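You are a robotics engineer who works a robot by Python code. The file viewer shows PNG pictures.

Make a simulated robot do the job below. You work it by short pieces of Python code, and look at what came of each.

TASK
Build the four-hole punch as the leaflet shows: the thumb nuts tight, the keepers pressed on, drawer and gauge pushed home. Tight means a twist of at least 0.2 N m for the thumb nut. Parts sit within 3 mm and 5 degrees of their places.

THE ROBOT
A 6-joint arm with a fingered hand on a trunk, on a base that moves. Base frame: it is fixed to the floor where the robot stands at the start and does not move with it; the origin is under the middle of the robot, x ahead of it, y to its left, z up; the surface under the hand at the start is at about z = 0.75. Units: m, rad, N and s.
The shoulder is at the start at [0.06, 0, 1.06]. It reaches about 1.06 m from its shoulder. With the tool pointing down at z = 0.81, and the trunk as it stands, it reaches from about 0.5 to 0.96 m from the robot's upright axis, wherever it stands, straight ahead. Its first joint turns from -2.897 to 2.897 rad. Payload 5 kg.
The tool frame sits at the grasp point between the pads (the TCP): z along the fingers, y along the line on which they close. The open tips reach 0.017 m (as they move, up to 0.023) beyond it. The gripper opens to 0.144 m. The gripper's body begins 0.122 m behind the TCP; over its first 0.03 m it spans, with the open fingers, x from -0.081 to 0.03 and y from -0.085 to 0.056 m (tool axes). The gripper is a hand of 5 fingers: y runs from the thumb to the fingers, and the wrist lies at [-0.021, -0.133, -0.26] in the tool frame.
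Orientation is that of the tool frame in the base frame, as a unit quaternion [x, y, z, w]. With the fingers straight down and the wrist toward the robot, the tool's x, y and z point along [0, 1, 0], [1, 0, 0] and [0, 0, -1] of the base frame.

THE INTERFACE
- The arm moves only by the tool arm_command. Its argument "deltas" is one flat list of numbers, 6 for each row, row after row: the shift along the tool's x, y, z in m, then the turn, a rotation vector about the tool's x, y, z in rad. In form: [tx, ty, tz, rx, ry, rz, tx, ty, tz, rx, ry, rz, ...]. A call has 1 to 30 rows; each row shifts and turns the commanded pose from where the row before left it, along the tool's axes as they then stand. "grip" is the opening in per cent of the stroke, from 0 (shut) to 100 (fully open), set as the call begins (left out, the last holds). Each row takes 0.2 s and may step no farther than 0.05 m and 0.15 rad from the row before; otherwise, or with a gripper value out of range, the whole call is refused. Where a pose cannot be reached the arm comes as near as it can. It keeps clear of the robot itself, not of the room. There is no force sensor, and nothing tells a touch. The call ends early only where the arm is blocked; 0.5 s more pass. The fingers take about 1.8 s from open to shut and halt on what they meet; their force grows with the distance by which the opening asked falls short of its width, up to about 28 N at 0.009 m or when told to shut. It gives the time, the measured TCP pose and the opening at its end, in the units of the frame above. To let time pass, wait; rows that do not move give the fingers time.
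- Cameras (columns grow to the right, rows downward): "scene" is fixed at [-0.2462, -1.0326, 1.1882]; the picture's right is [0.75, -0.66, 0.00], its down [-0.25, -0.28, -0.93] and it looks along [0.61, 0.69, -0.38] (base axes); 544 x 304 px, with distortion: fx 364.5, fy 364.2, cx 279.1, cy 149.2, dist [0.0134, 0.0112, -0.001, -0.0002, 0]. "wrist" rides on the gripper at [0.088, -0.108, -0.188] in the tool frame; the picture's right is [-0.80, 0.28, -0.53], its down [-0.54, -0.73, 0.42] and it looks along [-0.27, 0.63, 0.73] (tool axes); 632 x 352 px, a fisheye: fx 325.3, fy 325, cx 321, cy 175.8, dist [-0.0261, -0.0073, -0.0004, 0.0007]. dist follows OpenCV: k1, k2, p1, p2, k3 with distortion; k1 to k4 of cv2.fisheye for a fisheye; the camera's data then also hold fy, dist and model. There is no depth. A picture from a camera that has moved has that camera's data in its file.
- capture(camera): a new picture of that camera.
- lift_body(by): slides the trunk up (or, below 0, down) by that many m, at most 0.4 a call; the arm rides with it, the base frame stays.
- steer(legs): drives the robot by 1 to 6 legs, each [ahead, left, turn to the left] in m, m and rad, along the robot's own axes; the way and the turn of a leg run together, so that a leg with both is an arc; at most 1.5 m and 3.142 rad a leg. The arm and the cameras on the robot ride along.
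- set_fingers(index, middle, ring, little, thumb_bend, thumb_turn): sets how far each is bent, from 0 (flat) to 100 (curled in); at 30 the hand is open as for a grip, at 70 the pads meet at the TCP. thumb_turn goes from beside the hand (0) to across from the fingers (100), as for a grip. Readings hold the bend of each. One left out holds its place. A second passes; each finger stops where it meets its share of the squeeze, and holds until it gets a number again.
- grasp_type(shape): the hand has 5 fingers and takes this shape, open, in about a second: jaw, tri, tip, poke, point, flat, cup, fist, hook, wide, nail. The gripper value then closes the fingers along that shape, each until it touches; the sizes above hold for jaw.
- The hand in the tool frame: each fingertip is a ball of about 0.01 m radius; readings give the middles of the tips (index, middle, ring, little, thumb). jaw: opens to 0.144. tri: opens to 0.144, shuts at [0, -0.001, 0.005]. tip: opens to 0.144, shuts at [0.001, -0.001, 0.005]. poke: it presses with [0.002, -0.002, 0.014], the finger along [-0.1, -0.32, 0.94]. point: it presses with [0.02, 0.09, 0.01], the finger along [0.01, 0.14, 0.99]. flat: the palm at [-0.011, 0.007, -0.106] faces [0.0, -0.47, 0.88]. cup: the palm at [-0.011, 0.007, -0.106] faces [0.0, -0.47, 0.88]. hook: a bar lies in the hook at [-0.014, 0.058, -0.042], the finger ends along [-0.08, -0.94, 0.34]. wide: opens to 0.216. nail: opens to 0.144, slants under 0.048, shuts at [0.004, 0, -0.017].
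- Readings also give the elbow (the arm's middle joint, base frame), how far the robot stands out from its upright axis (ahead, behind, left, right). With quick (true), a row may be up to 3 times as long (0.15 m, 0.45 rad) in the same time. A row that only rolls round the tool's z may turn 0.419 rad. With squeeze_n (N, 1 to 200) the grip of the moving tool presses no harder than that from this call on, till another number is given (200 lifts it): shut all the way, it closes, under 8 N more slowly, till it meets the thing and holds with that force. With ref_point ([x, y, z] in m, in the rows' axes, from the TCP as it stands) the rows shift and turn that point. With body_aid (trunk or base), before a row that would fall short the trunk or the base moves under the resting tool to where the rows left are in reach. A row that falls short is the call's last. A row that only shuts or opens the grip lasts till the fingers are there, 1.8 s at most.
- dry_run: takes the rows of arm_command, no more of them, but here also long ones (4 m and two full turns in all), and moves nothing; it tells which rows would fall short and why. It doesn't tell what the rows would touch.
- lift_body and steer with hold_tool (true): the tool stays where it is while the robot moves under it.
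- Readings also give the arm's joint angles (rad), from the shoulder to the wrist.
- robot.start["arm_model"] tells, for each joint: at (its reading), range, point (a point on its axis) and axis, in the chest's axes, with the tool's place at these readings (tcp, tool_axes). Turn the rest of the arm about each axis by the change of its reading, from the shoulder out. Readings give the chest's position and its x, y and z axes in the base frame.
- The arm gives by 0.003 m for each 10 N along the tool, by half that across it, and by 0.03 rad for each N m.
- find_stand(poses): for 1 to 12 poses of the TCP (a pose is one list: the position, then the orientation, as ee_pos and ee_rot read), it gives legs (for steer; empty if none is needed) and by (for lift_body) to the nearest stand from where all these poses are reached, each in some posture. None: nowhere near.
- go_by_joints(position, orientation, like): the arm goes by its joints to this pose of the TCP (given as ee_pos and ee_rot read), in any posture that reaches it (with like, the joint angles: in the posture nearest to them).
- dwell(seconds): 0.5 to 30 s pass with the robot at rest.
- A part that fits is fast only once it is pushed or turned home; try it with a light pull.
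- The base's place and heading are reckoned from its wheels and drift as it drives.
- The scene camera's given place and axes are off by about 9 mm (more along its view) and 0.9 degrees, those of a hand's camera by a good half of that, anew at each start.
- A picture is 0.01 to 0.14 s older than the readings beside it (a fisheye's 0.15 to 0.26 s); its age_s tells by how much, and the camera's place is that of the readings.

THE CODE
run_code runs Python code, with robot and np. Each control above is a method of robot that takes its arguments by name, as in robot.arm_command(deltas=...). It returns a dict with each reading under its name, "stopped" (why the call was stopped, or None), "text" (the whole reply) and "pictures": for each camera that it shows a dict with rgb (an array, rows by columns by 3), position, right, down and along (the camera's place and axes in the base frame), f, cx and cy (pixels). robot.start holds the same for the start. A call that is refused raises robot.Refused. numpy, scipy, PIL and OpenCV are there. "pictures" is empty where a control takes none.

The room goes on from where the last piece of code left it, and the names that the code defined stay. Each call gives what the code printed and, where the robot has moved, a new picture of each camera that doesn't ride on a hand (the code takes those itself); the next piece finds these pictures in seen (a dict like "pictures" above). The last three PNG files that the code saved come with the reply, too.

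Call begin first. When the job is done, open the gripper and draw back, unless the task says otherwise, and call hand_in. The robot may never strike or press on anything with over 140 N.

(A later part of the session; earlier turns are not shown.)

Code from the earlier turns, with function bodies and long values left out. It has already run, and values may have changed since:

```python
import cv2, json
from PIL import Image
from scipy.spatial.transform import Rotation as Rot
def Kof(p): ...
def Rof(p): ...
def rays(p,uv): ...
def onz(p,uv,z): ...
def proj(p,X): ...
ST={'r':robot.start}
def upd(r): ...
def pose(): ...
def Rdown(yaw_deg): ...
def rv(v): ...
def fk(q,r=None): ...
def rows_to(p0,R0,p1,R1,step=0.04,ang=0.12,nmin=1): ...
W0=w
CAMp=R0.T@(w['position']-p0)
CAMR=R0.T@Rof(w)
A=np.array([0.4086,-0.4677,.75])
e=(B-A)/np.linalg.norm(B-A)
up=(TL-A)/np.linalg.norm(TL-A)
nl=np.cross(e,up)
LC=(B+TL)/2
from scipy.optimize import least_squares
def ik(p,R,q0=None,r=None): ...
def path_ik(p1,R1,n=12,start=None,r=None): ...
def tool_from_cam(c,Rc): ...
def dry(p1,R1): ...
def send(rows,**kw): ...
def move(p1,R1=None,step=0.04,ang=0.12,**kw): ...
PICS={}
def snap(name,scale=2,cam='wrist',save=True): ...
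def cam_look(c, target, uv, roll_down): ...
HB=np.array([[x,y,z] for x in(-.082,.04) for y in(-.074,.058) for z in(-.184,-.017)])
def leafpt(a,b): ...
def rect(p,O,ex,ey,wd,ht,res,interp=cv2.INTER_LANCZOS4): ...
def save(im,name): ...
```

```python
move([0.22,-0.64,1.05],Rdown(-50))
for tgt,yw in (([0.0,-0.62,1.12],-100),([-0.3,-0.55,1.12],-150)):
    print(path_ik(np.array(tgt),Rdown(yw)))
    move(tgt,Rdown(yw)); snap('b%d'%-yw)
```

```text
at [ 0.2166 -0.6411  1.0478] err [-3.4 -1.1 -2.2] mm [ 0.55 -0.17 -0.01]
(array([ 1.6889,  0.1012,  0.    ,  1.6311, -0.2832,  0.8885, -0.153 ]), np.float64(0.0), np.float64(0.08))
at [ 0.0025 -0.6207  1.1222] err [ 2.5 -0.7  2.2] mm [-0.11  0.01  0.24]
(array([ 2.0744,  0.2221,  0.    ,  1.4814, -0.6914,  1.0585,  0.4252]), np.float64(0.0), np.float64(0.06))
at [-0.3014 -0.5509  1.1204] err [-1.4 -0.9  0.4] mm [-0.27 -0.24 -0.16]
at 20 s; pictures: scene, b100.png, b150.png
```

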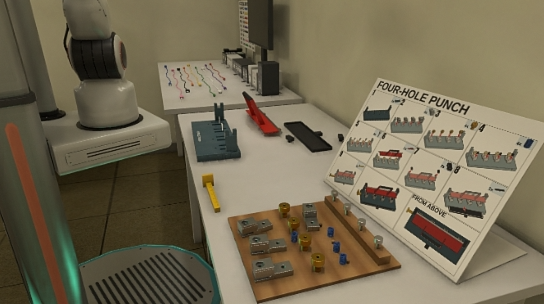

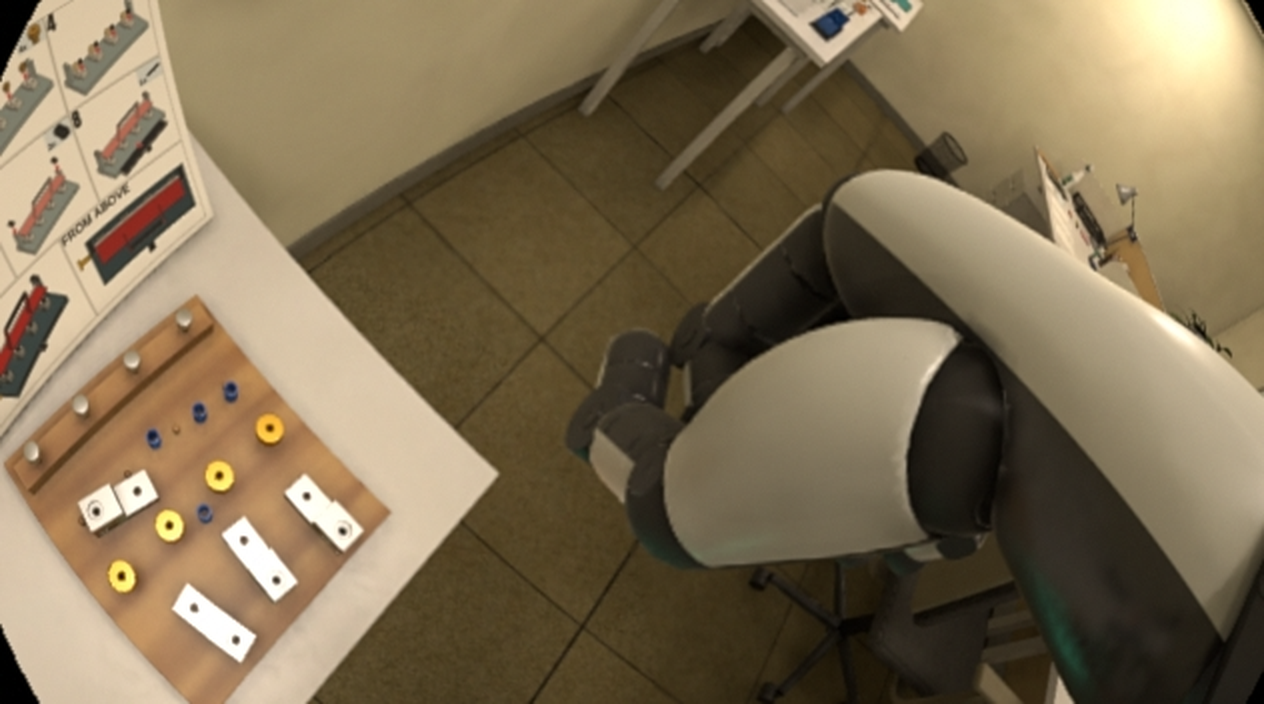

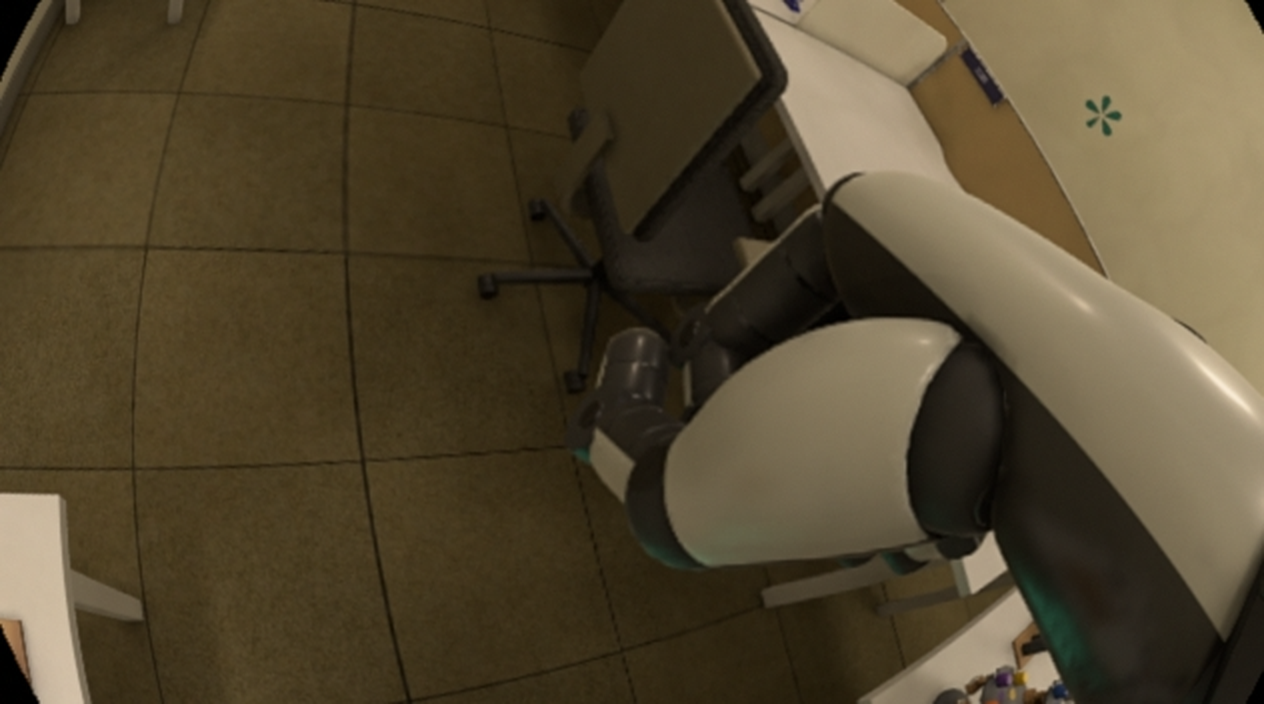

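```python
U=np.array([np.cos(np.radians(-23.5)),np.sin(np.radians(-23.5)),0]); V=np.array([-U[1],U[0],0])
P=PICS['b150']
for k,uv,z in (('wheel',(487,290),0),('wheel2',(575,385),0),('leg',(765,600),0),('tablecorner',(862,700),0.75),('tab2',(965,595),0.75),('ourleg',(135,612),0),('ourcorner',(62,495),.75)):
    X=onz(P,np.array(uv)/2,z)[0]; print(k,X,X@U,X@V)
tgt,yw=[-0.42,-0.42,1.15],-205
print(path_ik(np.array(tgt),Rdown(yw)))
move(tgt,Rdown(yw)); snap('b3')
```

```text
wheel [-1.041  -1.0416  0.    ] -0.5392759175121461 -1.3703232000880199
wheel2 [-1.1119 -0.7242  0.    ] -0.7309104181105408 -1.1075211708986228
leg [-1.2332  0.0341  0.    ] -1.144516307442583 -0.46048466261565685
tablecorner [-0.6588 -0.1035  0.75  ] -0.562862500332752 -0.35754917375694134
tab2 [-0.9729 -0.0218  0.75  ] -0.8834898279417337 -0.40794511335442024
ourleg [ 0.0491 -0.7559  0.    ] 0.3464533705772592 -0.6735679125864977
ourcorner [-0.0548 -0.7636  0.75  ] 0.25421514417121804 -0.7221040877010327
(array([ 2.2248,  0.3625,  0.    ,  1.2209, -1.1603,  1.7158,  0.8805]), np.float64(0.0), np.float64(0.07))
at [-0.4206 -0.4159  1.1478] err [-0.6  4.1 -2.2] mm [0.01 0.41 0.09]
at 22 s; pictures: scene, b3.png
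```

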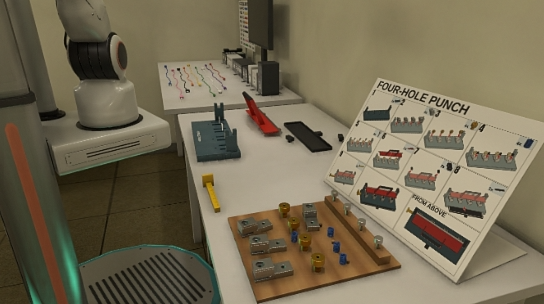

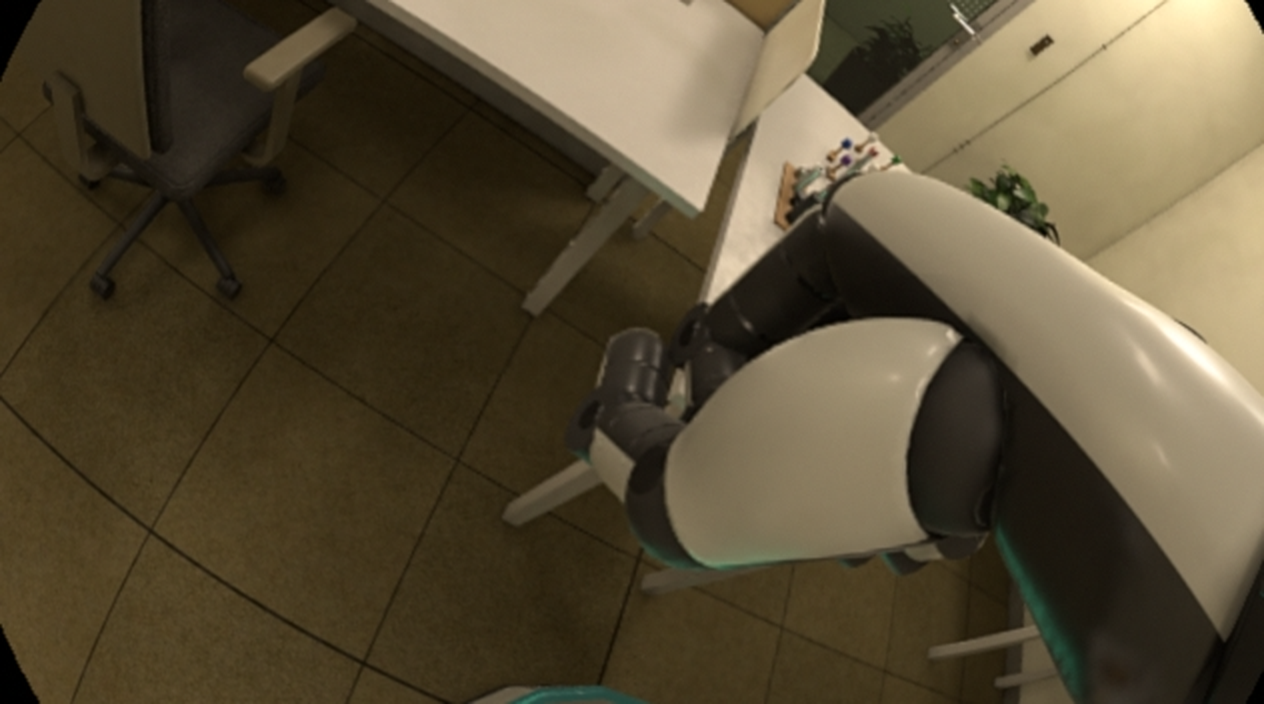

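```python
P=PICS['b3']
for k,uv,z in (('leg1',(512,523),0),('leg2',(648,592),0),('leg desk',(533,313),0),('edge',(700,300),0.75),('edge2',(755,130),0.75),('deskcorner',(697,208),0.75),('leg3',(932,655),0),('wheel',(228,292),0)):
    X=onz(P,np.array(uv)/2,z)[0]; print(k,X,X@U,X@V)
P=PICS['b150']
for k,uv,z in (('e',(862,700),0.75),('e2',(1015,588),0.75)):
    X=onz(P,np.array(uv)/2,z)[0]; print(k,X,X@U,X@V)
move([-0.35,-0.5,1.15],Rdown(-175)); 
R=Rdown(-205)
move([-0.42,-0.42,1.15],R)
upd(robot.arm_command(deltas=[0,0,0,0,0,0.3]*2)); snap('b4'); print(ST['r']['text'])
```

```text
leg1 [-0.685  -0.0051  0.    ] -0.6261157983196669 -0.27784761327055574
leg2 [-0.5314  0.3427  0.    ] -0.6239926774883866 0.10234958123162546
leg desk [-1.2451  0.0542  0.    ] -1.1634057414325176 -0.4467650556427366
edge [-0.8328 -0.0265  0.75  ] -0.7531752081661197 -0.35637143247200964
edge2 [-1.2973  0.1892  0.75  ] -1.265184105557397 -0.34377255359565495
deskcorner [-1.0107 -0.0036  0.75  ] -0.9254288503136123 -0.4062814678895149
leg3 [-0.2179  1.5258  0.    ] -0.8082695396378233 1.3123749201742394
wheel [-1.1171 -0.7217  0.    ] -0.7366914682459766 -1.1072594774038522
e [-0.6588 -0.1035  0.75  ] -0.562862500332752 -0.35754917375694134
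e2 [-1.1318  0.1022  0.75  ] -1.078676962799706 -0.3575307091243778
at [-0.3515 -0.5025  1.1495] err [-1.5 -2.5 -0.5] mm [ 0.57 -0.06 -0.22]
at [-0.4183 -0.4207  1.1529] err [ 1.7 -0.7  2.9] mm [-0.64 -0.27  0.09]
t: 25.7
ee_pos: [-0.4185, -0.4202, 1.1516]
ee_rot: [-0.265, 0.964, -0.005, -0.002]
gripper_width: 0.0
shape: fist
bend: [100.0, 100.0, 100.0, 100.0, 85.0, 84.0]
fingertips: [[0.0077, -0.0074, -0.0813], [-0.0145, -0.0105, -0.081], [-0.0357, -0.0128, -0.0886], [-0.0525, -0.0144, -0.0953], [0.0277, 0.0256, -0.0272]]
joint angles: [2.213, 0.672, 0.0, 0.745, -1.6, 2.484, 0.833]
elbow: [-0.0903, -0.2008, 1.3126]
joints allow a turn about the tool's z of: [0.0, -2.793]
trunk travel left (down, up): [-0.469, 0.121]
robot x, y, heading: [0.0023, -0.0012, 0.002]
stands out: [0.319, 0.474, 0.319, 0.587]
chest position: [-0.0013, -0.0012, 1.0603]
chest axes: [[1.0, 0.0001, 0.0017], [-0.0001, 1.0, 0.001], [-0.0017, -0.001, 1.0]]
at 26 s; pictures: scene, b4.png
```

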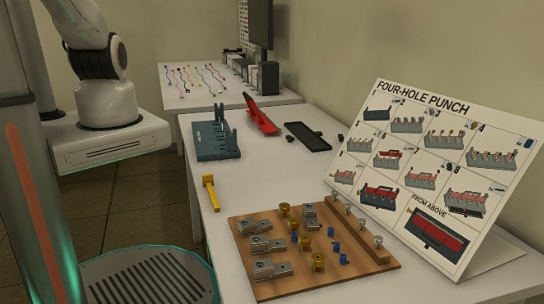

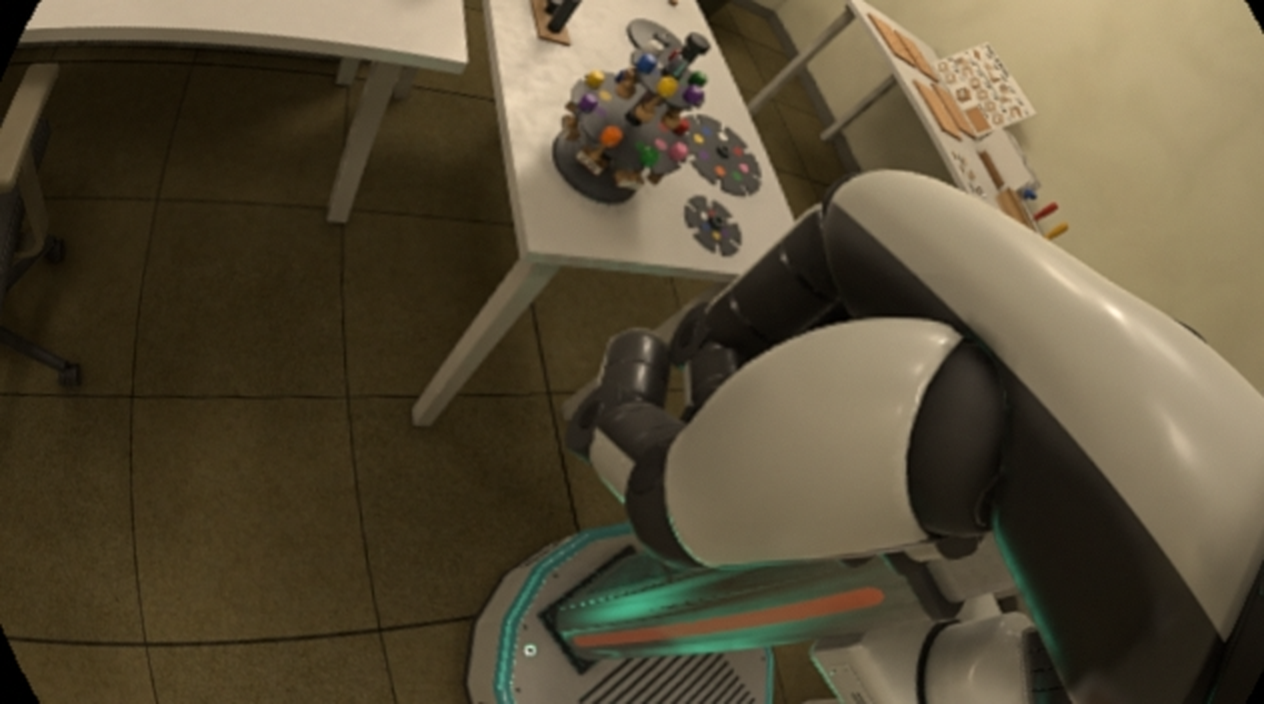

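```python
upd(robot.arm_command(deltas=[0,0,0,0,0,-0.3]*2))
move([-0.3,-0.55,1.12],Rdown(-150))
move([0.0,-0.62,1.12],Rdown(-100))
move([0.35,-0.48,1.10],Rdown(-55))
move([0.58,-0.1,1.10],Rdown(-10))
tg=-0.19*U-0.15*V; print(tg)
r=upd(robot.steer(legs=[[float(tg[0]),float(tg[1]),0.0],[0,0,float(np.radians(-23.5))]])); print(r['text'])
```

```text
at [-0.3009 -0.5538  1.1202] err [-0.9 -3.8  0.2] mm [-0.54  0.44 -0.16]
at [ 0.0004 -0.6225  1.1204] err [ 0.4 -2.5  0.4] mm [ 0.04  0.46 -0.1 ]
at [ 0.3516 -0.4767  1.1009] err [1.6 3.3 0.9] mm [-0.12 -0.76 -0.09]
at [ 0.5809 -0.0936  1.1019] err [0.9 6.4 1.9] mm [-0.21  0.42  0.18]
[-0.2341 -0.0618 -0.    ]
t: 39.8
ee_pos: [0.2649, -0.3774, 1.1014]
ee_rot: [0.881, 0.474, 0.0, -0.002]
gripper_width: 0.0
shape: fist
bend: [100.0, 100.0, 100.0, 100.0, 85.0, 84.0]
fingertips: [[0.0077, -0.0074, -0.0813], [-0.0145, -0.0105, -0.081], [-0.0357, -0.0128, -0.0886], [-0.0525, -0.0144, -0.0953], [0.0277, 0.0256, -0.0272]]
joint angles: [0.236, -0.145, 0.0, 1.941, -0.152, 0.82, -0.312]
elbow: [-0.1821, -0.0766, 1.4181]
trunk travel left (down, up): [-0.469, 0.121]
robot x, y, heading: [-0.2282, -0.0572, -0.417]
stands out: [0.641, 0.319, 0.319, 0.319]
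chest position: [-0.2292, -0.0593, 1.0607]
chest axes: [[0.916, -0.4012, -0.0006], [0.4012, 0.916, -0.0001], [0.0006, -0.0001, 1.0]]
at 40 s; pictures: scene
```

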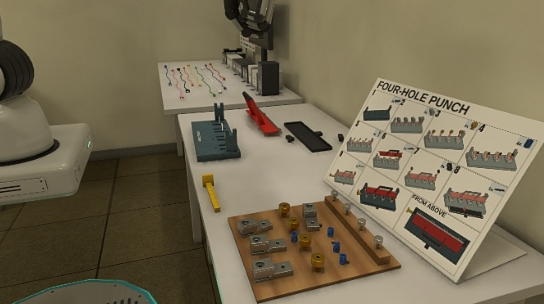

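```python
def show():
    r=ST['r']; p,R=pose(); pf,Rf,_=fk(r['joint angles'])
    print(r['t'],p*1000,np.degrees(Rot.from_matrix(R@Rdown(-33.5).T).as_rotvec()).round(2),'fk-ee',((pf-p)*1000).round(1),r['chest position'],r['robot x, y, heading'])
show()
for i in range(3): upd(robot.dwell(seconds=0.5)); show()
for i in range(3): upd(robot.arm_command(deltas=[0]*6)); show()
for i in range(4):
    upd(robot.arm_command(deltas=[0,0.02,0,0,0,0])); show()
    upd(robot.arm_command(deltas=[0,-0.02,0,0,0,0])); show()
for i in range(6):
    upd(robot.arm_command(deltas=[0,0.001,0,0,0,0])); show()
print(type(ST['r']['ee_rot'][0]),ST['r']['ee_rot'],ST['r'].keys())
```

```text
39.8 [ 264.9 -377.4 1101.4] [0.2  0.11 0.06] fk-ee [-1.4 -0.9  1. ] [-0.2292, -0.0593, 1.0607] [-0.2282, -0.0572, -0.417]
40.4 [ 264.8 -376.3 1101.9] [0.05 0.16 0.06] fk-ee [-1.4 -0.8  1.2] [-0.2292, -0.0591, 1.0607] [-0.2282, -0.0572, -0.415]
40.9 [ 265.3 -377.6 1101.4] [0.05 0.16 0.06] fk-ee [-1.9 -0.5  0.9] [-0.2292, -0.0592, 1.0607] [-0.2282, -0.0572, -0.415]
41.4 [ 265.3 -377.6 1101.4] [0.05 0.16 0.06] fk-ee [-1.9 -0.5  0.9] [-0.2292, -0.0592, 1.0607] [-0.2282, -0.0572, -0.415]
42.4 [ 263.9 -378.5 1101.6] [0.05 0.16 0.06] fk-ee [-0.4 -0.   0.5] [-0.2292, -0.0592, 1.0607] [-0.2282, -0.0572, -0.415]
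42.7 [ 264.  -379.4 1100.7] [0.05 0.16 0.06] fk-ee [-0.7  1.2  1.6] [-0.2292, -0.0592, 1.0607] [-0.2282, -0.0572, -0.415]
43.0 [ 264.  -379.4 1100.8] [0.05 0.16 0.06] fk-ee [-0.6  1.3  1.6] [-0.2292, -0.0592, 1.0607] [-0.2282, -0.0572, -0.415]
43.8 [ 281.3 -391.6 1101.6] [0.15 0.21 0.06] fk-ee [-1.3  0.7  0.3] [-0.2291, -0.0592, 1.0607] [-0.2282, -0.0572, -0.415]
44.5 [ 264.4 -380.6 1100.6] [0.   0.   0.22] fk-ee [-0.8  1.4  1.5] [-0.2293, -0.0591, 1.0607] [-0.2283, -0.0572, -0.415]
45.1 [ 280.8 -389.4 1102. ] [0.4  0.47 0.06] fk-ee [-1.1 -0.9  0.6] [-0.229, -0.0593, 1.0607] [-0.2282, -0.0572, -0.415]
45.7 [ 261.2 -379.3 1102. ] [-0.05  0.1   0.12] fk-ee [ 0.2 -0.3  1. ] [-0.2293, -0.0591, 1.0607] [-0.2283, -0.0572, -0.415]
46.4 [ 280.6 -389.6 1100.8] [0.24 0.52 0.06] fk-ee [-1.3  0.5  0.7] [-0.229, -0.0593, 1.0607] [-0.2282, -0.0572, -0.415]
47.0 [ 263.4 -376.7 1100.1] [0.1  0.05 0.06] fk-ee [-1.3 -0.3  1.9] [-0.2293, -0.0591, 1.0607] [-0.2283, -0.0572, -0.415]
47.6 [ 281.  -386.7 1102.1] [0.3  0.42 0.12] fk-ee [-0.4 -0.4  0.5] [-0.229, -0.0593, 1.0607] [-0.2282, -0.0572, -0.415]
48.2 [ 264.  -375.8 1103. ] [0.   0.   0.06] fk-ee [-1.6 -0.3  0.7] [-0.2293, -0.0591, 1.0607] [-0.2283, -0.0572, -0.415]
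48.8 [ 265.1 -377.6 1102.1] [0.15 0.21 0.06] fk-ee [-1.3  0.5  0.9] [-0.2292, -0.0592, 1.0607] [-0.2282, -0.0572, -0.415]
49.4 [ 267.5 -377.2 1101.6] [0.15 0.21 0.06] fk-ee [-2.3 -0.7  0.6] [-0.2292, -0.0592, 1.0607] [-0.2282, -0.0572, -0.415]
50.0 [ 267.8 -379.8 1100.8] [0.15 0.21 0.06] fk-ee [-1.6  1.   0.5] [-0.2291, -0.0593, 1.0607] [-0.2282, -0.0572, -0.415]
50.6 [ 268.9 -378.9 1100.4] [0.15 0.21 0.06] fk-ee [-1.  -1.   1.1] [-0.2291, -0.0592, 1.0607] [-0.2282, -0.0572, -0.415]
50.8 [ 268.7 -378.8 1100.5] [0.05 0.16 0.06] fk-ee [-0.9 -1.1  1. ] [-0.2292, -0.0592, 1.0607] [-0.2282, -0.0572, -0.415]
51.3 [ 270.3 -381.3 1100.8] [0.15 0.21 0.06] fk-ee [-1.7 -0.9  0.3] [-0.2291, -0.0593, 1.0607] [-0.2282, -0.0572, -0.415]
<class 'float'> [0.881, 0.474, -0.001, -0.002] dict_keys(['stopped', 'text', 't', 'ee_pos', 'ee_rot', 'gripper_width', 'shape', 'bend', 'fingertips', 'joint angles', 'elbow', "joints allow a turn about the tool's z of", 'trunk travel left (down, up)', 'robot x, y, heading', 'stands out', 'chest position', 'chest axes', 'pictures'])
at 51 s; pictures: scene
```

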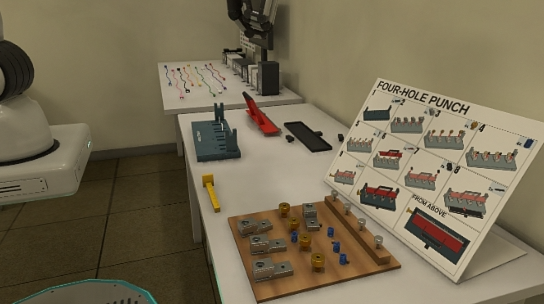

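```python
Z=np.array([0,0,1.])
def W(u,v,z): return U*u+V*v+Z*z
def uvz(X): X=np.array(X); return np.stack([X@U,X@V,X@Z],-1)
def Rt(yaw): return Rdown(-23.5+yaw)
def view(T,dist,az,el,uv=(190,170),yaw=0):
    # camera sits at azimuth az (deg, table frame, from the target), elevation el; tool as near as possible to Rt(yaw)
    a=np.radians(az);l=np.radians(el); n=(U*np.cos(a)+V*np.sin(a))*np.cos(l)+Z*np.sin(l); c=T+dist*n
    pc=dict(W0); pc['right'],pc['down'],pc['along']=CAMR.T
    dt=rays(pc,uv)[0]; R0=Rt(yaw); d0=R0@dt; ax=np.cross(d0,-n); s=np.linalg.norm(ax)
    R=rv(ax/s*np.arctan2(s,d0@-n))@R0
    return c-R@CAMp,R
def goview(name,T,dist,az,el,uv=(190,170),yaw=0,zmin=0.87,do=True,sv=True):
    p,R=view(T,dist,az,el,uv,yaw); H=p+HB@R.T; q,e_,j=path_ik(p,R,8)
    print(name,uvz(p),uvz(R[:,2]).round(2),'ik',e_,j,'low',H[:,2].min().round(3),'wrist z',fk(q)[2][-2:,2])
    if do and e_<0.002 and H[:,2].min()>zmin:
        move(p,R); upd(robot.dwell(seconds=0.5)); return snap(name,save=sv)
    else: print('  skipped')
goview('p1',W(0.33,0.12,0.78),0.36,180,85,(190,170),0)
goview('p2',W(0.33,0.12,0.78),0.38,180,55,(190,150),0)
goview('p3',W(0.33,0.12,0.78),0.38,270,60,(190,150),40)
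```

```text
p1 [0.3227 0.0157 0.9305] [-0.4  -0.08 -0.91] ik 0.0 0.09 low 0.92 wrist z [1.223  1.1551]
at [ 0.3021 -0.1151  0.9321] err [-0.0911 -0.8464  1.5893] mm [-0.37  0.04 -0.13]
p2 [0.2242 0.0088 0.9186] [ 0.06 -0.09 -0.99] ik 0.0102 0.17 low 0.927 wrist z [1.1758 1.1222]
  skipped
p3 [ 0.4066 -0.0373  0.8904] [-0.29  0.04 -0.96] ik 0.0 0.25 low 0.878 wrist z [1.1549 1.0949]
at [ 0.3575 -0.1968  0.89  ] err [-0.5055 -0.5122 -0.3898] mm [ 0.5  -0.25  0.13]
at 57 s; pictures: scene, p1.png, p3.png
```

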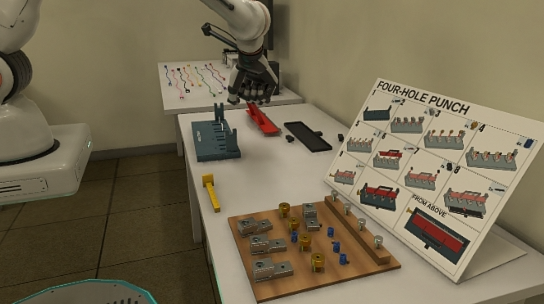

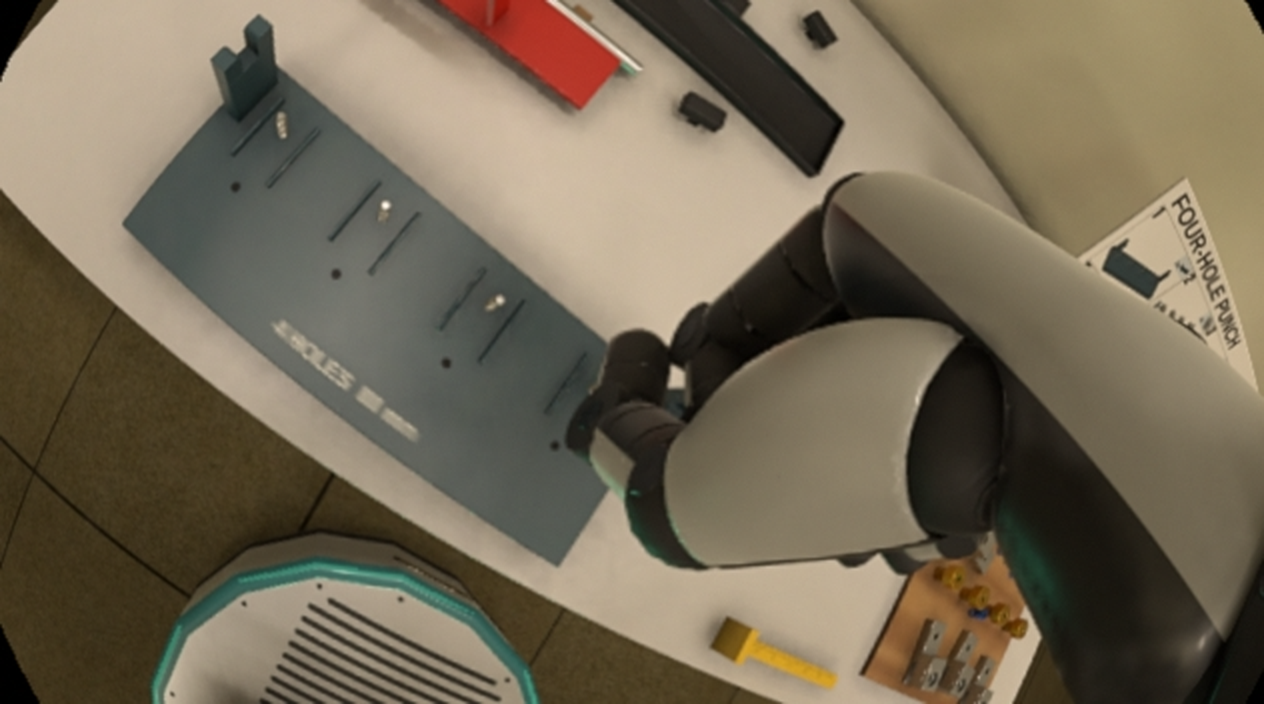

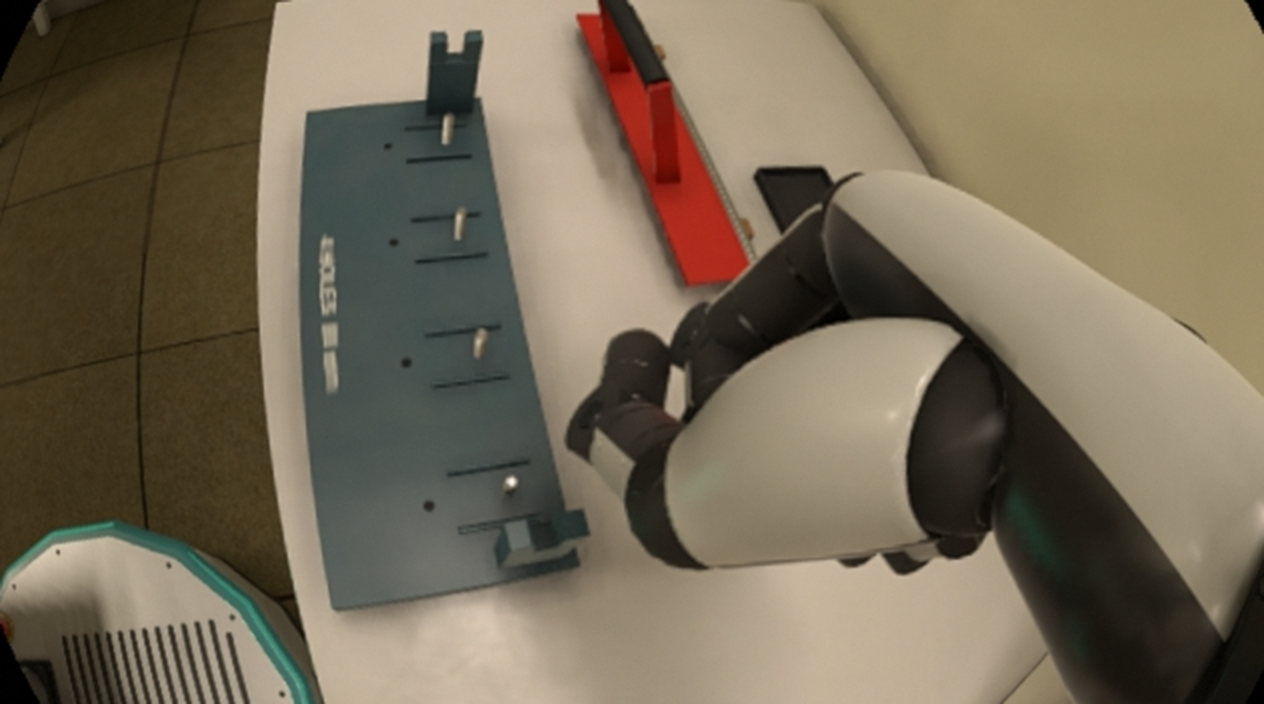

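```python
T=W(0.34,0.12,0.78)
move(W(0.40,0.0,1.0),Rt(10))
for nm,args in (('p4',(T,0.36,225,70,(170,190),20)),('p5',(T,0.36,135,70,(190,170),-40)),('p6',(T,0.38,90,62,(190,170),-70)),('p7',(T,0.34,0,85,(170,200),-20)),('p8',(T,0.36,300,70,(170,200),70))):
    goview(nm,*args,do=False)
```

```text
at [ 0.3684 -0.1585  0.9973] err [ 1.576   0.9996 -2.7   ] mm [-0.05  0.25 -0.06]
p4 [ 0.3652 -0.0084  0.9171] [-0.1   0.01 -0.99] ik 0.0 0.09 low 0.925 wrist z [1.1873 1.1278]
  skipped
p5 [0.239  0.0745 0.926 ] [-0.18  0.02 -0.98] ik 0.0 0.35 low 0.93 wrist z [1.2036 1.1424]
  skipped
p6 [0.2419 0.1685 0.9474] [-0.21 -0.03 -0.98] ik 0.0 0.56 low 0.954 wrist z [1.209  1.1535]
  skipped
p7 [0.3434 0.0116 0.913 ] [-0.46  0.05 -0.89] ik 0.0 0.13 low 0.898 wrist z [1.2058 1.1373]
  skipped
p8 [0.473  0.0744 0.904 ] [-0.2  -0.09 -0.97] ik 0.0 0.36 low 0.898 wrist z [1.173  1.1125]
  skipped
at 59 s; pictures: scene
```

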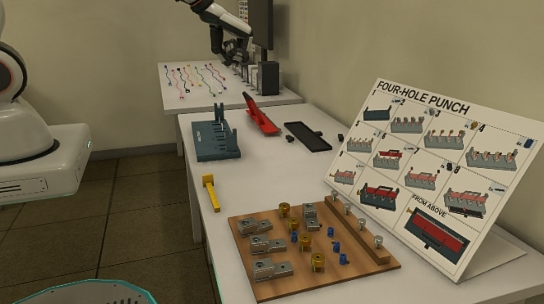

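```python
for nm,args in (('p8',(T,0.36,300,70,(170,200),70)),('p4',(T,0.36,225,70,(170,190),20)),('p7',(T,0.34,0,85,(170,200),-20)),('p5',(T,0.36,135,70,(190,170),-40)),('p6',(T,0.38,90,62,(190,170),-70))):
    goview(nm,*args,sv=False)
def mosaic(names,out,cols=2,scale=1.25):
    ims=[cv2.resize(PICS[n]['rgb'],None,fx=scale,fy=scale,interpolation=cv2.INTER_CUBIC) for n in names]
    while len(ims)%cols: ims.append(np.zeros_like(ims[0]))
    save(np.vstack([np.hstack(ims[i:i+cols]) for i in range(0,len(ims),cols)]),out)
mosaic(['p8','p4','p7','p5','p6'],'m')
for n,P in PICS.items():
    p,R=P['tool']; print(n,R.T@(P['position']-p)*1000,np.degrees(Rot.from_matrix(CAMR.T@R.T@Rof(P)).as_rotvec()).round(2),P['age_s'])
```

```text
p8 [0.473  0.0744 0.904 ] [-0.2  -0.09 -0.97] ik 0.0 0.36 low 0.898 wrist z [1.173  1.1125]
at [ 0.4628 -0.1194  0.9064] err [-0.6702  1.0218  2.4353] mm [-0.08  0.21  0.12]
p4 [ 0.3652 -0.0084  0.9171] [-0.1   0.01 -0.99] ik 0.0 0.22 low 0.925 wrist z [1.1873 1.1278]
at [ 0.3298 -0.1545  0.9163] err [-1.7367 -1.2139 -0.8284] mm [ 0.01 -0.45  0.04]
p7 [0.3434 0.0116 0.913 ] [-0.46  0.05 -0.89] ik 0.0 0.3 low 0.898 wrist z [1.2058 1.1373]
at [ 0.3193 -0.1258  0.9145] err [-0.2436  0.4854  1.5346] mm [-0.2  -0.18 -0.04]
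p5 [0.239  0.0745 0.926 ] [-0.18  0.02 -0.98] ik 0.0 0.13 low 0.93 wrist z [1.2036 1.1424]
at [ 0.2473 -0.028   0.9238] err [-1.5622 -0.9916 -2.1618] mm [-0.35 -0.1  -0.03]
p6 [0.2419 0.1685 0.9474] [-0.21 -0.03 -0.98] ik 0.0 0.1 low 0.954 wrist z [1.209  1.1535]
at [0.2908 0.0583 0.9498] err [1.798  0.2018 2.4094] mm [-0.36 -0.04 -0.09]
a1 [  87.999  -108.5395 -188.6878] [ 0.05  0.13 -0.09] 0.183
a2 [  86.3704 -108.5064 -188.7703] [ 0.07  0.08 -0.  ] 0.203
a3 [  87.3978 -108.6116 -188.071 ] [ 0.09 -0.06 -0.11] 0.2
L0 [  86.773  -108.614  -188.3528] [0.11 0.04 0.07] 0.185
L1 [  89.2102 -108.0904 -188.4376] [0.16 0.23 0.04] 0.19
L2 [  88.1519 -108.4276 -187.4759] [ 0.08 -0.03  0.13] 0.189
b100 [  86.4628 -107.7358 -187.3004] [0.12 0.14 0.11] 0.213
b150 [  85.8133 -108.0066 -187.3341] [-0.1   0.06  0.07] 0.182
b3 [  87.4799 -107.1552 -188.2579] [ 0.    0.07 -0.11] 0.202
b4 [  87.7954 -108.8323 -187.7052] [0.06 0.11 0.01] 0.181
p1 [  87.6392 -109.5211 -188.8858] [-0.    0.08  0.08] 0.208
p3 [  86.3331 -107.7872 -187.5375] [ 0.11 -0.15  0.02] 0.195
p8 [  87.9563 -108.9507 -188.748 ] [ 0.16  0.17 -0.01] 0.202
p4 [  87.0137 -106.9539 -189.1264] [ 0.2   0.18 -0.16] 0.205
p7 [  88.1591 -106.1996 -187.7195] [0.08 0.07 0.08] 0.192
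p5 [  87.5984 -108.1227 -188.5483] [-0.01  0.22  0.03] 0.195
p6 [  86.7009 -108.7787 -189.5507] [0.12 0.06 0.01] 0.182
at 71 s; pictures: scene, m.png
```

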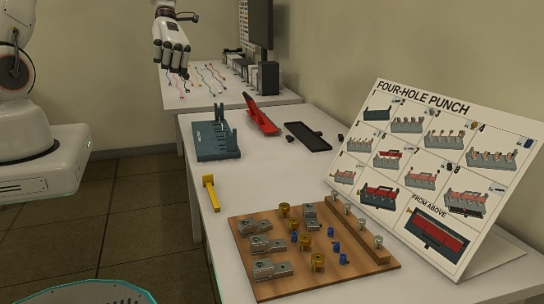

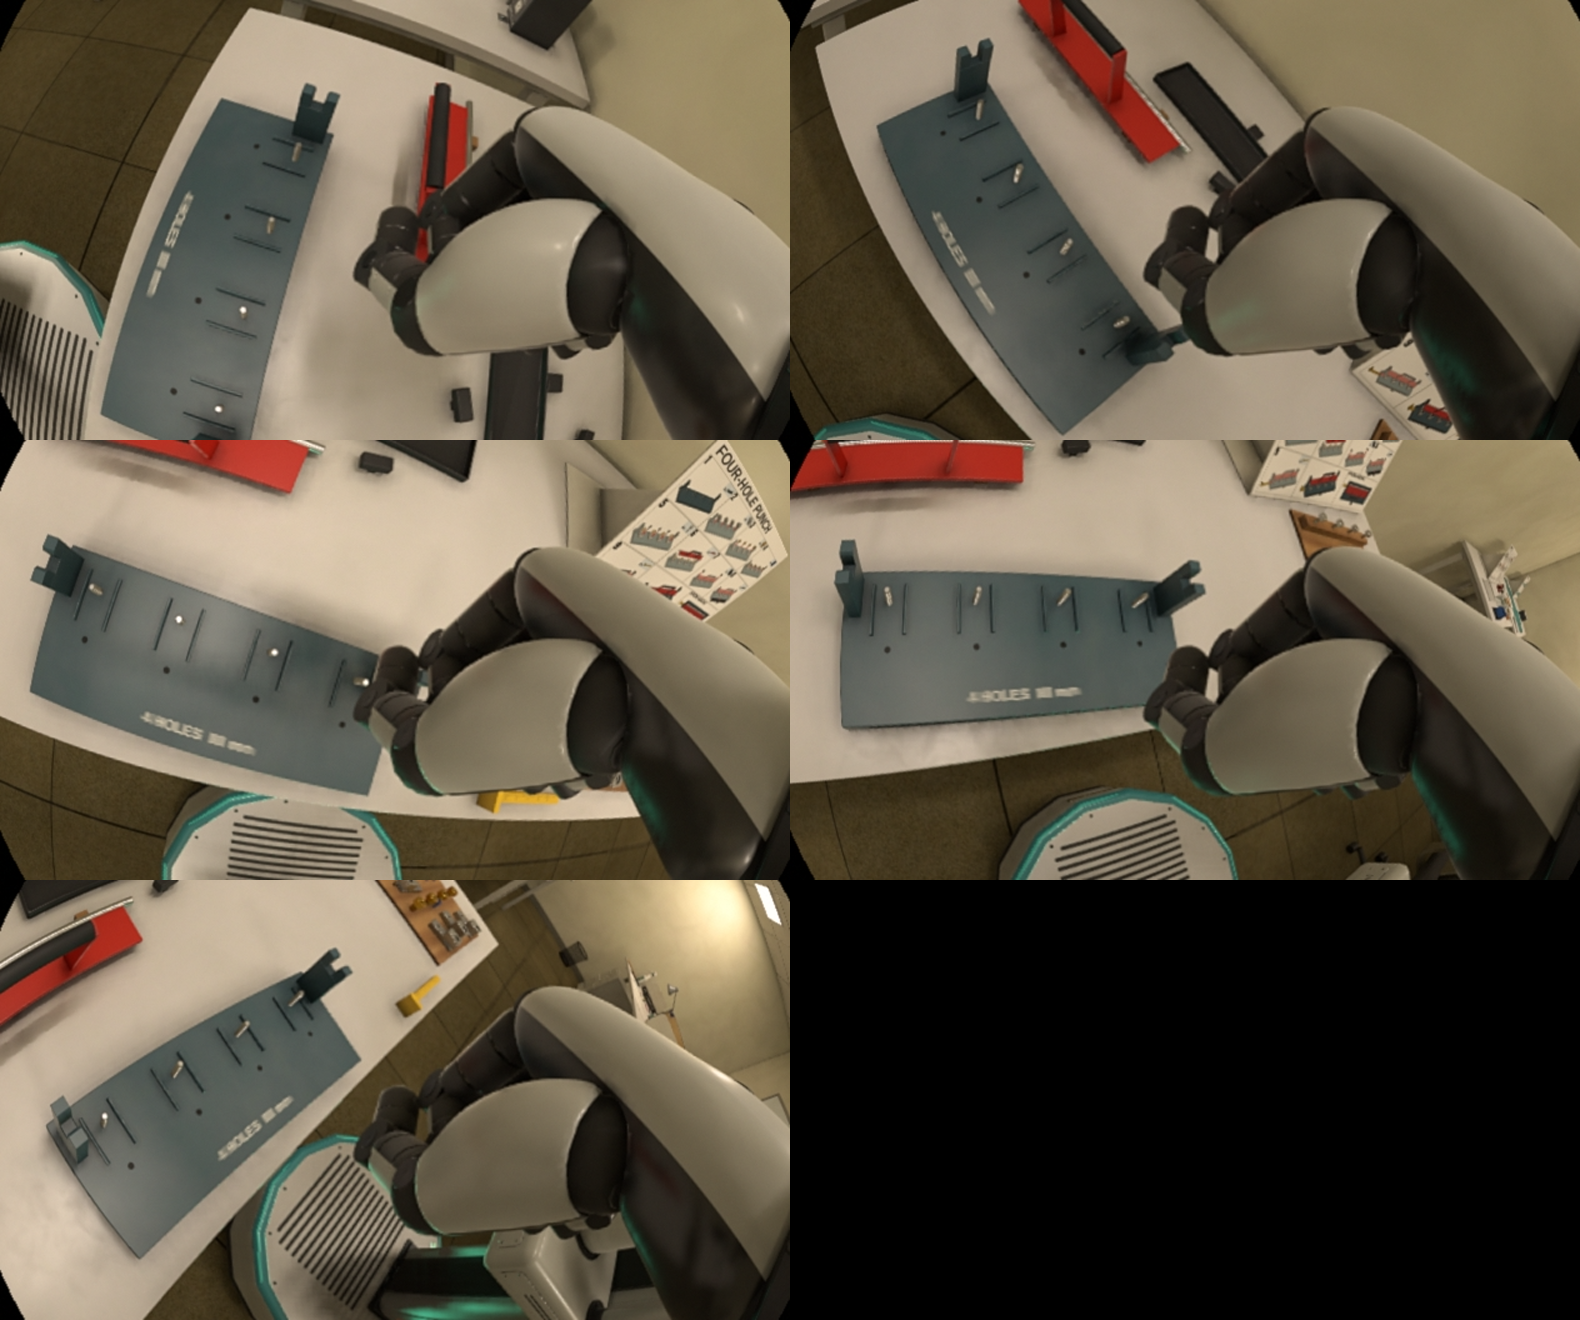

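```python
def tri(obs):
    Am=np.zeros((3,3));b=np.zeros(3)
    for P,uv in obs:
        d=rays(P,uv)[0]; M=np.eye(3)-np.outer(d,d); Am+=M; b+=M@P['position']
    X=np.linalg.solve(Am,b); return X,[ (proj(P,X)[0]-np.array(uv)).round(1).tolist() for P,uv in obs]
def px(uv,s,off=(0,0)): return (np.array(uv,float)-off+.5)/s-.5
o8,o4,o7,o5,o6=(0,0),(790,0),(0,440),(790,440),(0,880)
H={'h1':[('p3',px((388,146),2)),('p1',px((235,186),2)),('p8',px((256,146),1.25,o8)),('p4',px((942,133),1.25,o4)),('p7',px((85,639),1.25,o7)),('p5',px((887,649),1.25,o5)),('p6',px((131,1165),1.25,o6))],
'h2':[('p3',px((393,242),2)),('p1',px((336,273),2)),('p8',px((227,216),1.25,o8)),('p4',px((979,199),1.25,o4)),('p7',px((166,670),1.25,o7)),('p5',px((976,647),1.25,o5)),('p6',px((199,1112),1.25,o6))],
'h3':[('p3',px((406,362),2)),('p1',px((446,363),2)),('p8',px((198,300),1.25,o8)),('p4',px((1026,274),1.25,o4)),('p7',px((255,699),1.25,o7)),('p5',px((1062,645),1.25,o5)),('p6',px((260,1068),1.25,o6))],
'h4':[('p3',px((429,505),2)),('p1',px((555,445),2)),('p8',px((173,391),1.25,o8)),('p4',px((1082,351),1.25,o4)),('p7',px((342,724),1.25,o7)),('p5',px((1140,644),1.25,o5)),('p6',px((310,1034),1.25,o6))],
'cFL':[('p3',px((307,112),2)),('p1',px((123,223),2)),('p8',px((221,99),1.25,o8)),('p7',px((30,691),1.25,o7))],
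'cFR':[('p3',px((333,608),2)),('p1',px((558,566),2)),('p8',px((101,414),1.25,o8)),('p7',px((369,795),1.25,o7))],
'cBL':[('p3',px((481,99),2)),('p8',px((333,133),1.25,o8)),('p7',px((76,546),1.25,o7))]}
PT={}
for k,o in H.items():
    X,res=tri([(PICS[n],uv) for n,uv in o]); PT[k]=X; print(k,uvz(X),res)
```

```text
h1 [0.3506 0.2416 0.7775] [[1.7, -0.9], [0.8, 0.3], [3.8, -1.0], [2.0, -0.6], [0.7, 1.9], [0.7, 2.3], [3.0, 4.7]]
h2 [0.3456 0.1613 0.7764] [[2.1, -1.1], [0.3, 0.1], [3.9, -1.0], [1.0, -0.2], [1.6, 1.2], [0.8, 1.9], [2.7, 4.1]]
h3 [0.3408 0.0805 0.7751] [[2.1, -1.0], [0.5, -0.7], [4.0, -1.5], [0.9, -0.2], [2.0, 1.2], [1.5, 1.8], [2.0, 3.9]]
h4 [ 0.336  -0.0008  0.7741] [[2.2, -0.9], [0.7, -0.5], [4.3, -1.6], [0.7, 0.0], [1.9, 1.1], [0.6, 1.3], [2.2, 3.3]]
cFL [0.2919 0.2914 0.7741] [[0.8, 0.1], [-0.6, 1.5], [2.6, -1.1], [0.9, 2.7]]
cFR [ 0.271  -0.0433  0.7707] [[0.9, 0.5], [0.2, 0.9], [2.4, -1.4], [0.8, 1.9]]
cBL [0.4215 0.2799 0.7764] [[0.4, -0.8], [1.7, 1.0], [-0.7, 2.8]]
at 71 s; pictures: none, as the robot has not moved
```

```python
from scipy import ndimage as ndi
def gray(P):
    if 'g' not in P: P['g']=P['rgb'].astype(np.float32).mean(2)
    return P['g']
def dot(P,uv,r=5,sign=-1):
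    g=gray(P); c=np.array(uv,float)
    for it in range(4):
        yy,xx=np.mgrid[-r:r+.01:.5,-r:r+.01:.5]; v=ndi.map_coordinates(g,[c[1]+yy,c[0]+xx],order=1); rr=np.hypot(xx,yy)
        ring=(rr>r-1.2)&(rr<=r); co=np.linalg.lstsq(np.c_[np.ones(ring.sum()),xx[ring],yy[ring]],v[ring],rcond=None)[0]
        w_=sign*(v-co[0]-co[1]*xx-co[2]*yy); w_=np.clip(w_-0.2*w_.max(),0,None)*(rr<r-.5)
        c+=np.array([(w_*xx).sum(),(w_*yy).sum()])/w_.sum()
    return c
HE=np.zeros(6)  # hand-eye correction in the camera frame: shift, rotvec
def cam(P,he=None,d=None):
    he=HE if he is None else he
    Q={k:P[k] for k in('f','fy','cx','cy','dist','model','rgb')}
    if 'g' in P: Q['g']=P['g']
    R=Rof(P); c=np.array(P['position'],float)
    u_,_,vt=np.linalg.svd(R); R=u_@vt
    if P['model']=='fisheye': c=c+R@he[:3]; R=R@rv(he[3:])
    if d is not None:  # turn about the TCP and shift, in base axes
        t=c-R@(CAMR.T@CAMp); Rd=rv(d[3:]); c=t+Rd@(c-t)+d[:3]; R=Rd@R
    Q['position']=c; Q['right'],Q['down'],Q['along']=R.T; return Q
OBS=[]
for k,o in H.items():
    for n,uv in o:
        OBS.append((k,n,dot(PICS[n],uv) if k[0]=='h' else uv,0.15 if k[0]=='h' else 0.6))
names=sorted({o[1] for o in OBS}); keys=list(H)
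def res(x,sp=0.0008,sr=0.0015):
    he=x[:6]; D=x[6:6+6*len(names)].reshape(-1,6); X=x[6+6*len(names):].reshape(-1,3)
    C={n:cam(PICS[n],he,D[i]) for i,n in enumerate(names)}
    r=[(proj(C[n],X[keys.index(k)])[0]-uv)/s for k,n,uv,s in OBS]
    return np.r_[np.ravel(r),(D/np.r_[[sp]*3,[sr]*3]).ravel(),he/np.r_[[.006]*3,[.01]*3]]
x0=np.r_[np.zeros(6+6*len(names)),np.ravel([PT[k] for k in keys])]
s=least_squares(res,x0,x_scale=1e-3); x=s.x
print('he',x[:3]*1000,np.degrees(x[3:6]),'cost',s.cost); D=x[6:6+6*len(names)].reshape(-1,6); print(names);print(D[:,:3]*1000,np.degrees(D[:,3:]))
print(uvz(x[6+6*len(names):].reshape(-1,3)))
print(np.sqrt(np.diag(np.linalg.inv(s.jac.T@s.jac)))[:6]*1000)
print((res(x)[:2*len(OBS)].reshape(-1,2)*np.array([o[3] for o in OBS])[:,None]).round(2).T)
```

```text
he [ 3.2205 -1.0658 -1.5675] [-0.1321  0.4027 -0.3359] cost 13.833937014166763
['p1', 'p3', 'p4', 'p5', 'p6', 'p7', 'p8']
[[ 0.5603  0.3437 -0.1275]
 [-0.3381  0.1302  0.3581]
 [ 0.0397  0.1686 -0.2559]
 [ 0.4655  0.1177  0.0892]
 [-0.5821  0.2346 -0.1281]
 [-0.1469 -0.6959  0.6081]
 [ 0.0017 -0.2989 -0.544 ]] [[-0.0072 -0.0072  0.0935]
 [ 0.0179 -0.0112  0.0183]
 [ 0.0129 -0.0069 -0.0483]
 [ 0.0134 -0.0212 -0.0004]
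 [ 0.0167  0.0197 -0.0314]
 [-0.0077 -0.0149  0.0208]
 [-0.0343  0.027  -0.0474]]
[[ 0.3519  0.2391  0.7779]
 [ 0.3472  0.158   0.7778]
 [ 0.3425  0.0769  0.7777]
 [ 0.3377 -0.0041  0.7774]
 [ 0.2949  0.2871  0.7768]
 [ 0.2757 -0.0457  0.7778]
 [ 0.4241  0.2745  0.7821]]
[2.2419 1.4347 3.5645 3.9392 3.2842 5.9055]
[[ 0.03  0.01  0.03  0.   -0.03 -0.03 -0.01 -0.01 -0.05 -0.01  0.07  0.02  0.01  0.03 -0.05 -0.03  0.03 -0.02  0.03  0.04 -0.02  0.02  0.04 -0.   -0.05  0.06
  -0.04  0.02 -0.03  0.01 -0.01  0.17  0.03  0.43 -0.39 -0.56  0.01 -0.48 -0.72]
 [ 0.06  0.03 -0.01 -0.03  0.08 -0.04 -0.01 -0.01  0.   -0.04  0.04 -0.08  0.04 -0.   -0.02  0.01  0.03 -0.01 -0.03  0.01 -0.01  0.03 -0.08 -0.03  0.01  0.05
  -0.03  0.05  0.14  0.22 -0.4  -0.26  0.06 -0.08  0.09 -0.17 -1.15  1.66 -0.18]]
at 71 s; pictures: none, as the robot has not moved
```

```python
HE=x[:6].copy(); HX=x[6+6*len(names):].reshape(-1,3)[:4].copy()
FIST=np.array([(565,440),(600,380),(610,335),(680,310),(820,205),(835,178),(900,168),(1050,230),(1264,400),(1264,704),(1065,704),(990,560),(900,578),(700,575),(640,540),(590,470)],np.float32)/2
def camat(p,R):
    Q=dict(W0); Q['position']=p+R@CAMp; Q['right'],Q['down'],Q['along']=(R@CAMR).T; Q.pop('g',None); return cam(Q)
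def visible(uv,poly=FIST,m=8):
    return np.array([ (m<a<632-m) and (m<b<352-m) and np.hypot(a-321,b-176)<315 and cv2.pointPolygonTest(poly,(float(a),float(b)),True)<-m for a,b in uv])
rng=np.random.default_rng(1); cands=[]
q_nom=ik(W(0.40,0.05,1.0),Rt(0),np.array(PICS['p1']['rd']['joint angles']))[0]
while len(cands)<22:
    p=W(rng.uniform(.25,.55),rng.uniform(-.15,.3),rng.uniform(.89,1.08)); tl=rng.normal(0,.3,2)
    if np.linalg.norm(tl)>.55: continue
    yw=rng.uniform(-75,75); R=rv(U*tl[0]+V*tl[1])@Rt(yw)
    if (p+HB@R.T)[:,2].min()<0.89: continue
    if not visible(proj(camat(p,R),HX)).all(): continue
    q,e_,j=path_ik(p,R,5,start=(W(0.40,0.05,1.0),Rt(0),q_nom))
    if e_>1e-4 or q[3]>2.3 or q[3]<0.6 or q[5]<0.35 or q[5]>2.2 or fk(q)[2][-2:,2].min()<1.03: continue
    cands.append((yw,p,R))
cands.sort(key=lambda c:c[0])
for i,(yw,p,R) in enumerate(cands):
    q,e_,j=path_ik(p,R,8)
    if e_>0.002: print('skip',i); continue
    move(p,R); upd(robot.dwell(seconds=0.5)); snap('c%d'%i,save=False)
mosaic([n for n in PICS if n[0]=='c'],'m',cols=4,scale=0.62)
```

```text
at [0.3015 0.0006 0.9401] err [-1.277   1.6316  0.6308] mm [ 0.25  0.11 -0.32]
at [0.3681 0.1462 1.0338] err [ 0.2331 -2.9126  0.6606] mm [-0.48  0.18  0.07]
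at [0.4135 0.0079 0.9484] err [ 2.3955  2.6799 -0.1806] mm [0.71 0.27 0.27]
at [ 0.4475 -0.0806  1.0535] err [ 0.2286  1.4323 -1.7748] mm [ 0.   -0.31 -0.1 ]
at [0.3973 0.0493 0.9506] err [-4.3411  0.6239  2.993 ] mm [-0.46 -0.06  0.06]
at [ 0.2838 -0.096   0.8912] err [ 2.1322  0.7971 -2.5685] mm [ 0.24 -0.09  0.29]
at [0.481  0.089  0.9194] err [ 0.1876 -4.7617  2.0097] mm [ 0.29  0.13 -0.31]
at [0.4519 0.1258 0.9668] err [-0.3855  1.4905 -0.3379] mm [-0.35 -0.3   0.15]
at [0.4785 0.0663 1.0297] err [1.5781 1.6285 0.3606] mm [ 0.19 -0.05 -0.19]
at [ 0.4331 -0.2863  0.9718] err [-0.9425 -1.7409  1.1963] mm [0.05 0.06 0.22]
at [ 0.4347 -0.236   1.048 ] err [ 1.1156  0.9542 -3.4176] mm [-0.39 -0.14  0.19]
at [0.3217 0.0929 1.0414] err [-1.4604  0.7792  1.909 ] mm [-0.24 -0.15 -0.04]
at [ 0.4497 -0.3386  1.0513] err [-0.4074 -0.1889  4.2633] mm [-0.1  -0.11  0.13]
at [ 0.3619 -0.0366  1.0723] err [ 2.8409  0.1038 -2.3211] mm [ 0.25 -0.04  0.07]
at [ 0.3194 -0.0368  0.9751] err [ 0.8274  1.7941 -0.5974] mm [-0.18  0.2  -0.03]
at [ 0.3418 -0.2345  0.9409] err [-2.71    1.3914 -1.5756] mm [ 0.11 -0.19  0.26]
at [ 0.3963 -0.1284  0.9136] err [ 0.6356 -2.6418  0.3201] mm [-0.17  0.07 -0.39]
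at [ 0.411  -0.0991  0.9666] err [-1.3426 -1.0941 -4.0481] mm [ 0.21 -0.03  0.06]
at [ 0.3407 -0.2391  1.0746] err [-0.1076 -0.4841  1.2561] mm [ 0.27 -0.57 -0.11]
at [ 0.3355 -0.1206  0.9351] err [0.4333 0.1091 0.1414] mm [-0.16  0.25  0.4 ]
at [ 0.385  -0.1927  1.0395] err [-1.634  -2.1531  0.7755] mm [ 0.07 -0.09 -0.31]
at [ 0.3847 -0.1474  1.0534] err [-0.0494  2.7426 -1.1684] mm [-0.1   0.29  0.05]
at 120 s; pictures: scene, m.png
```

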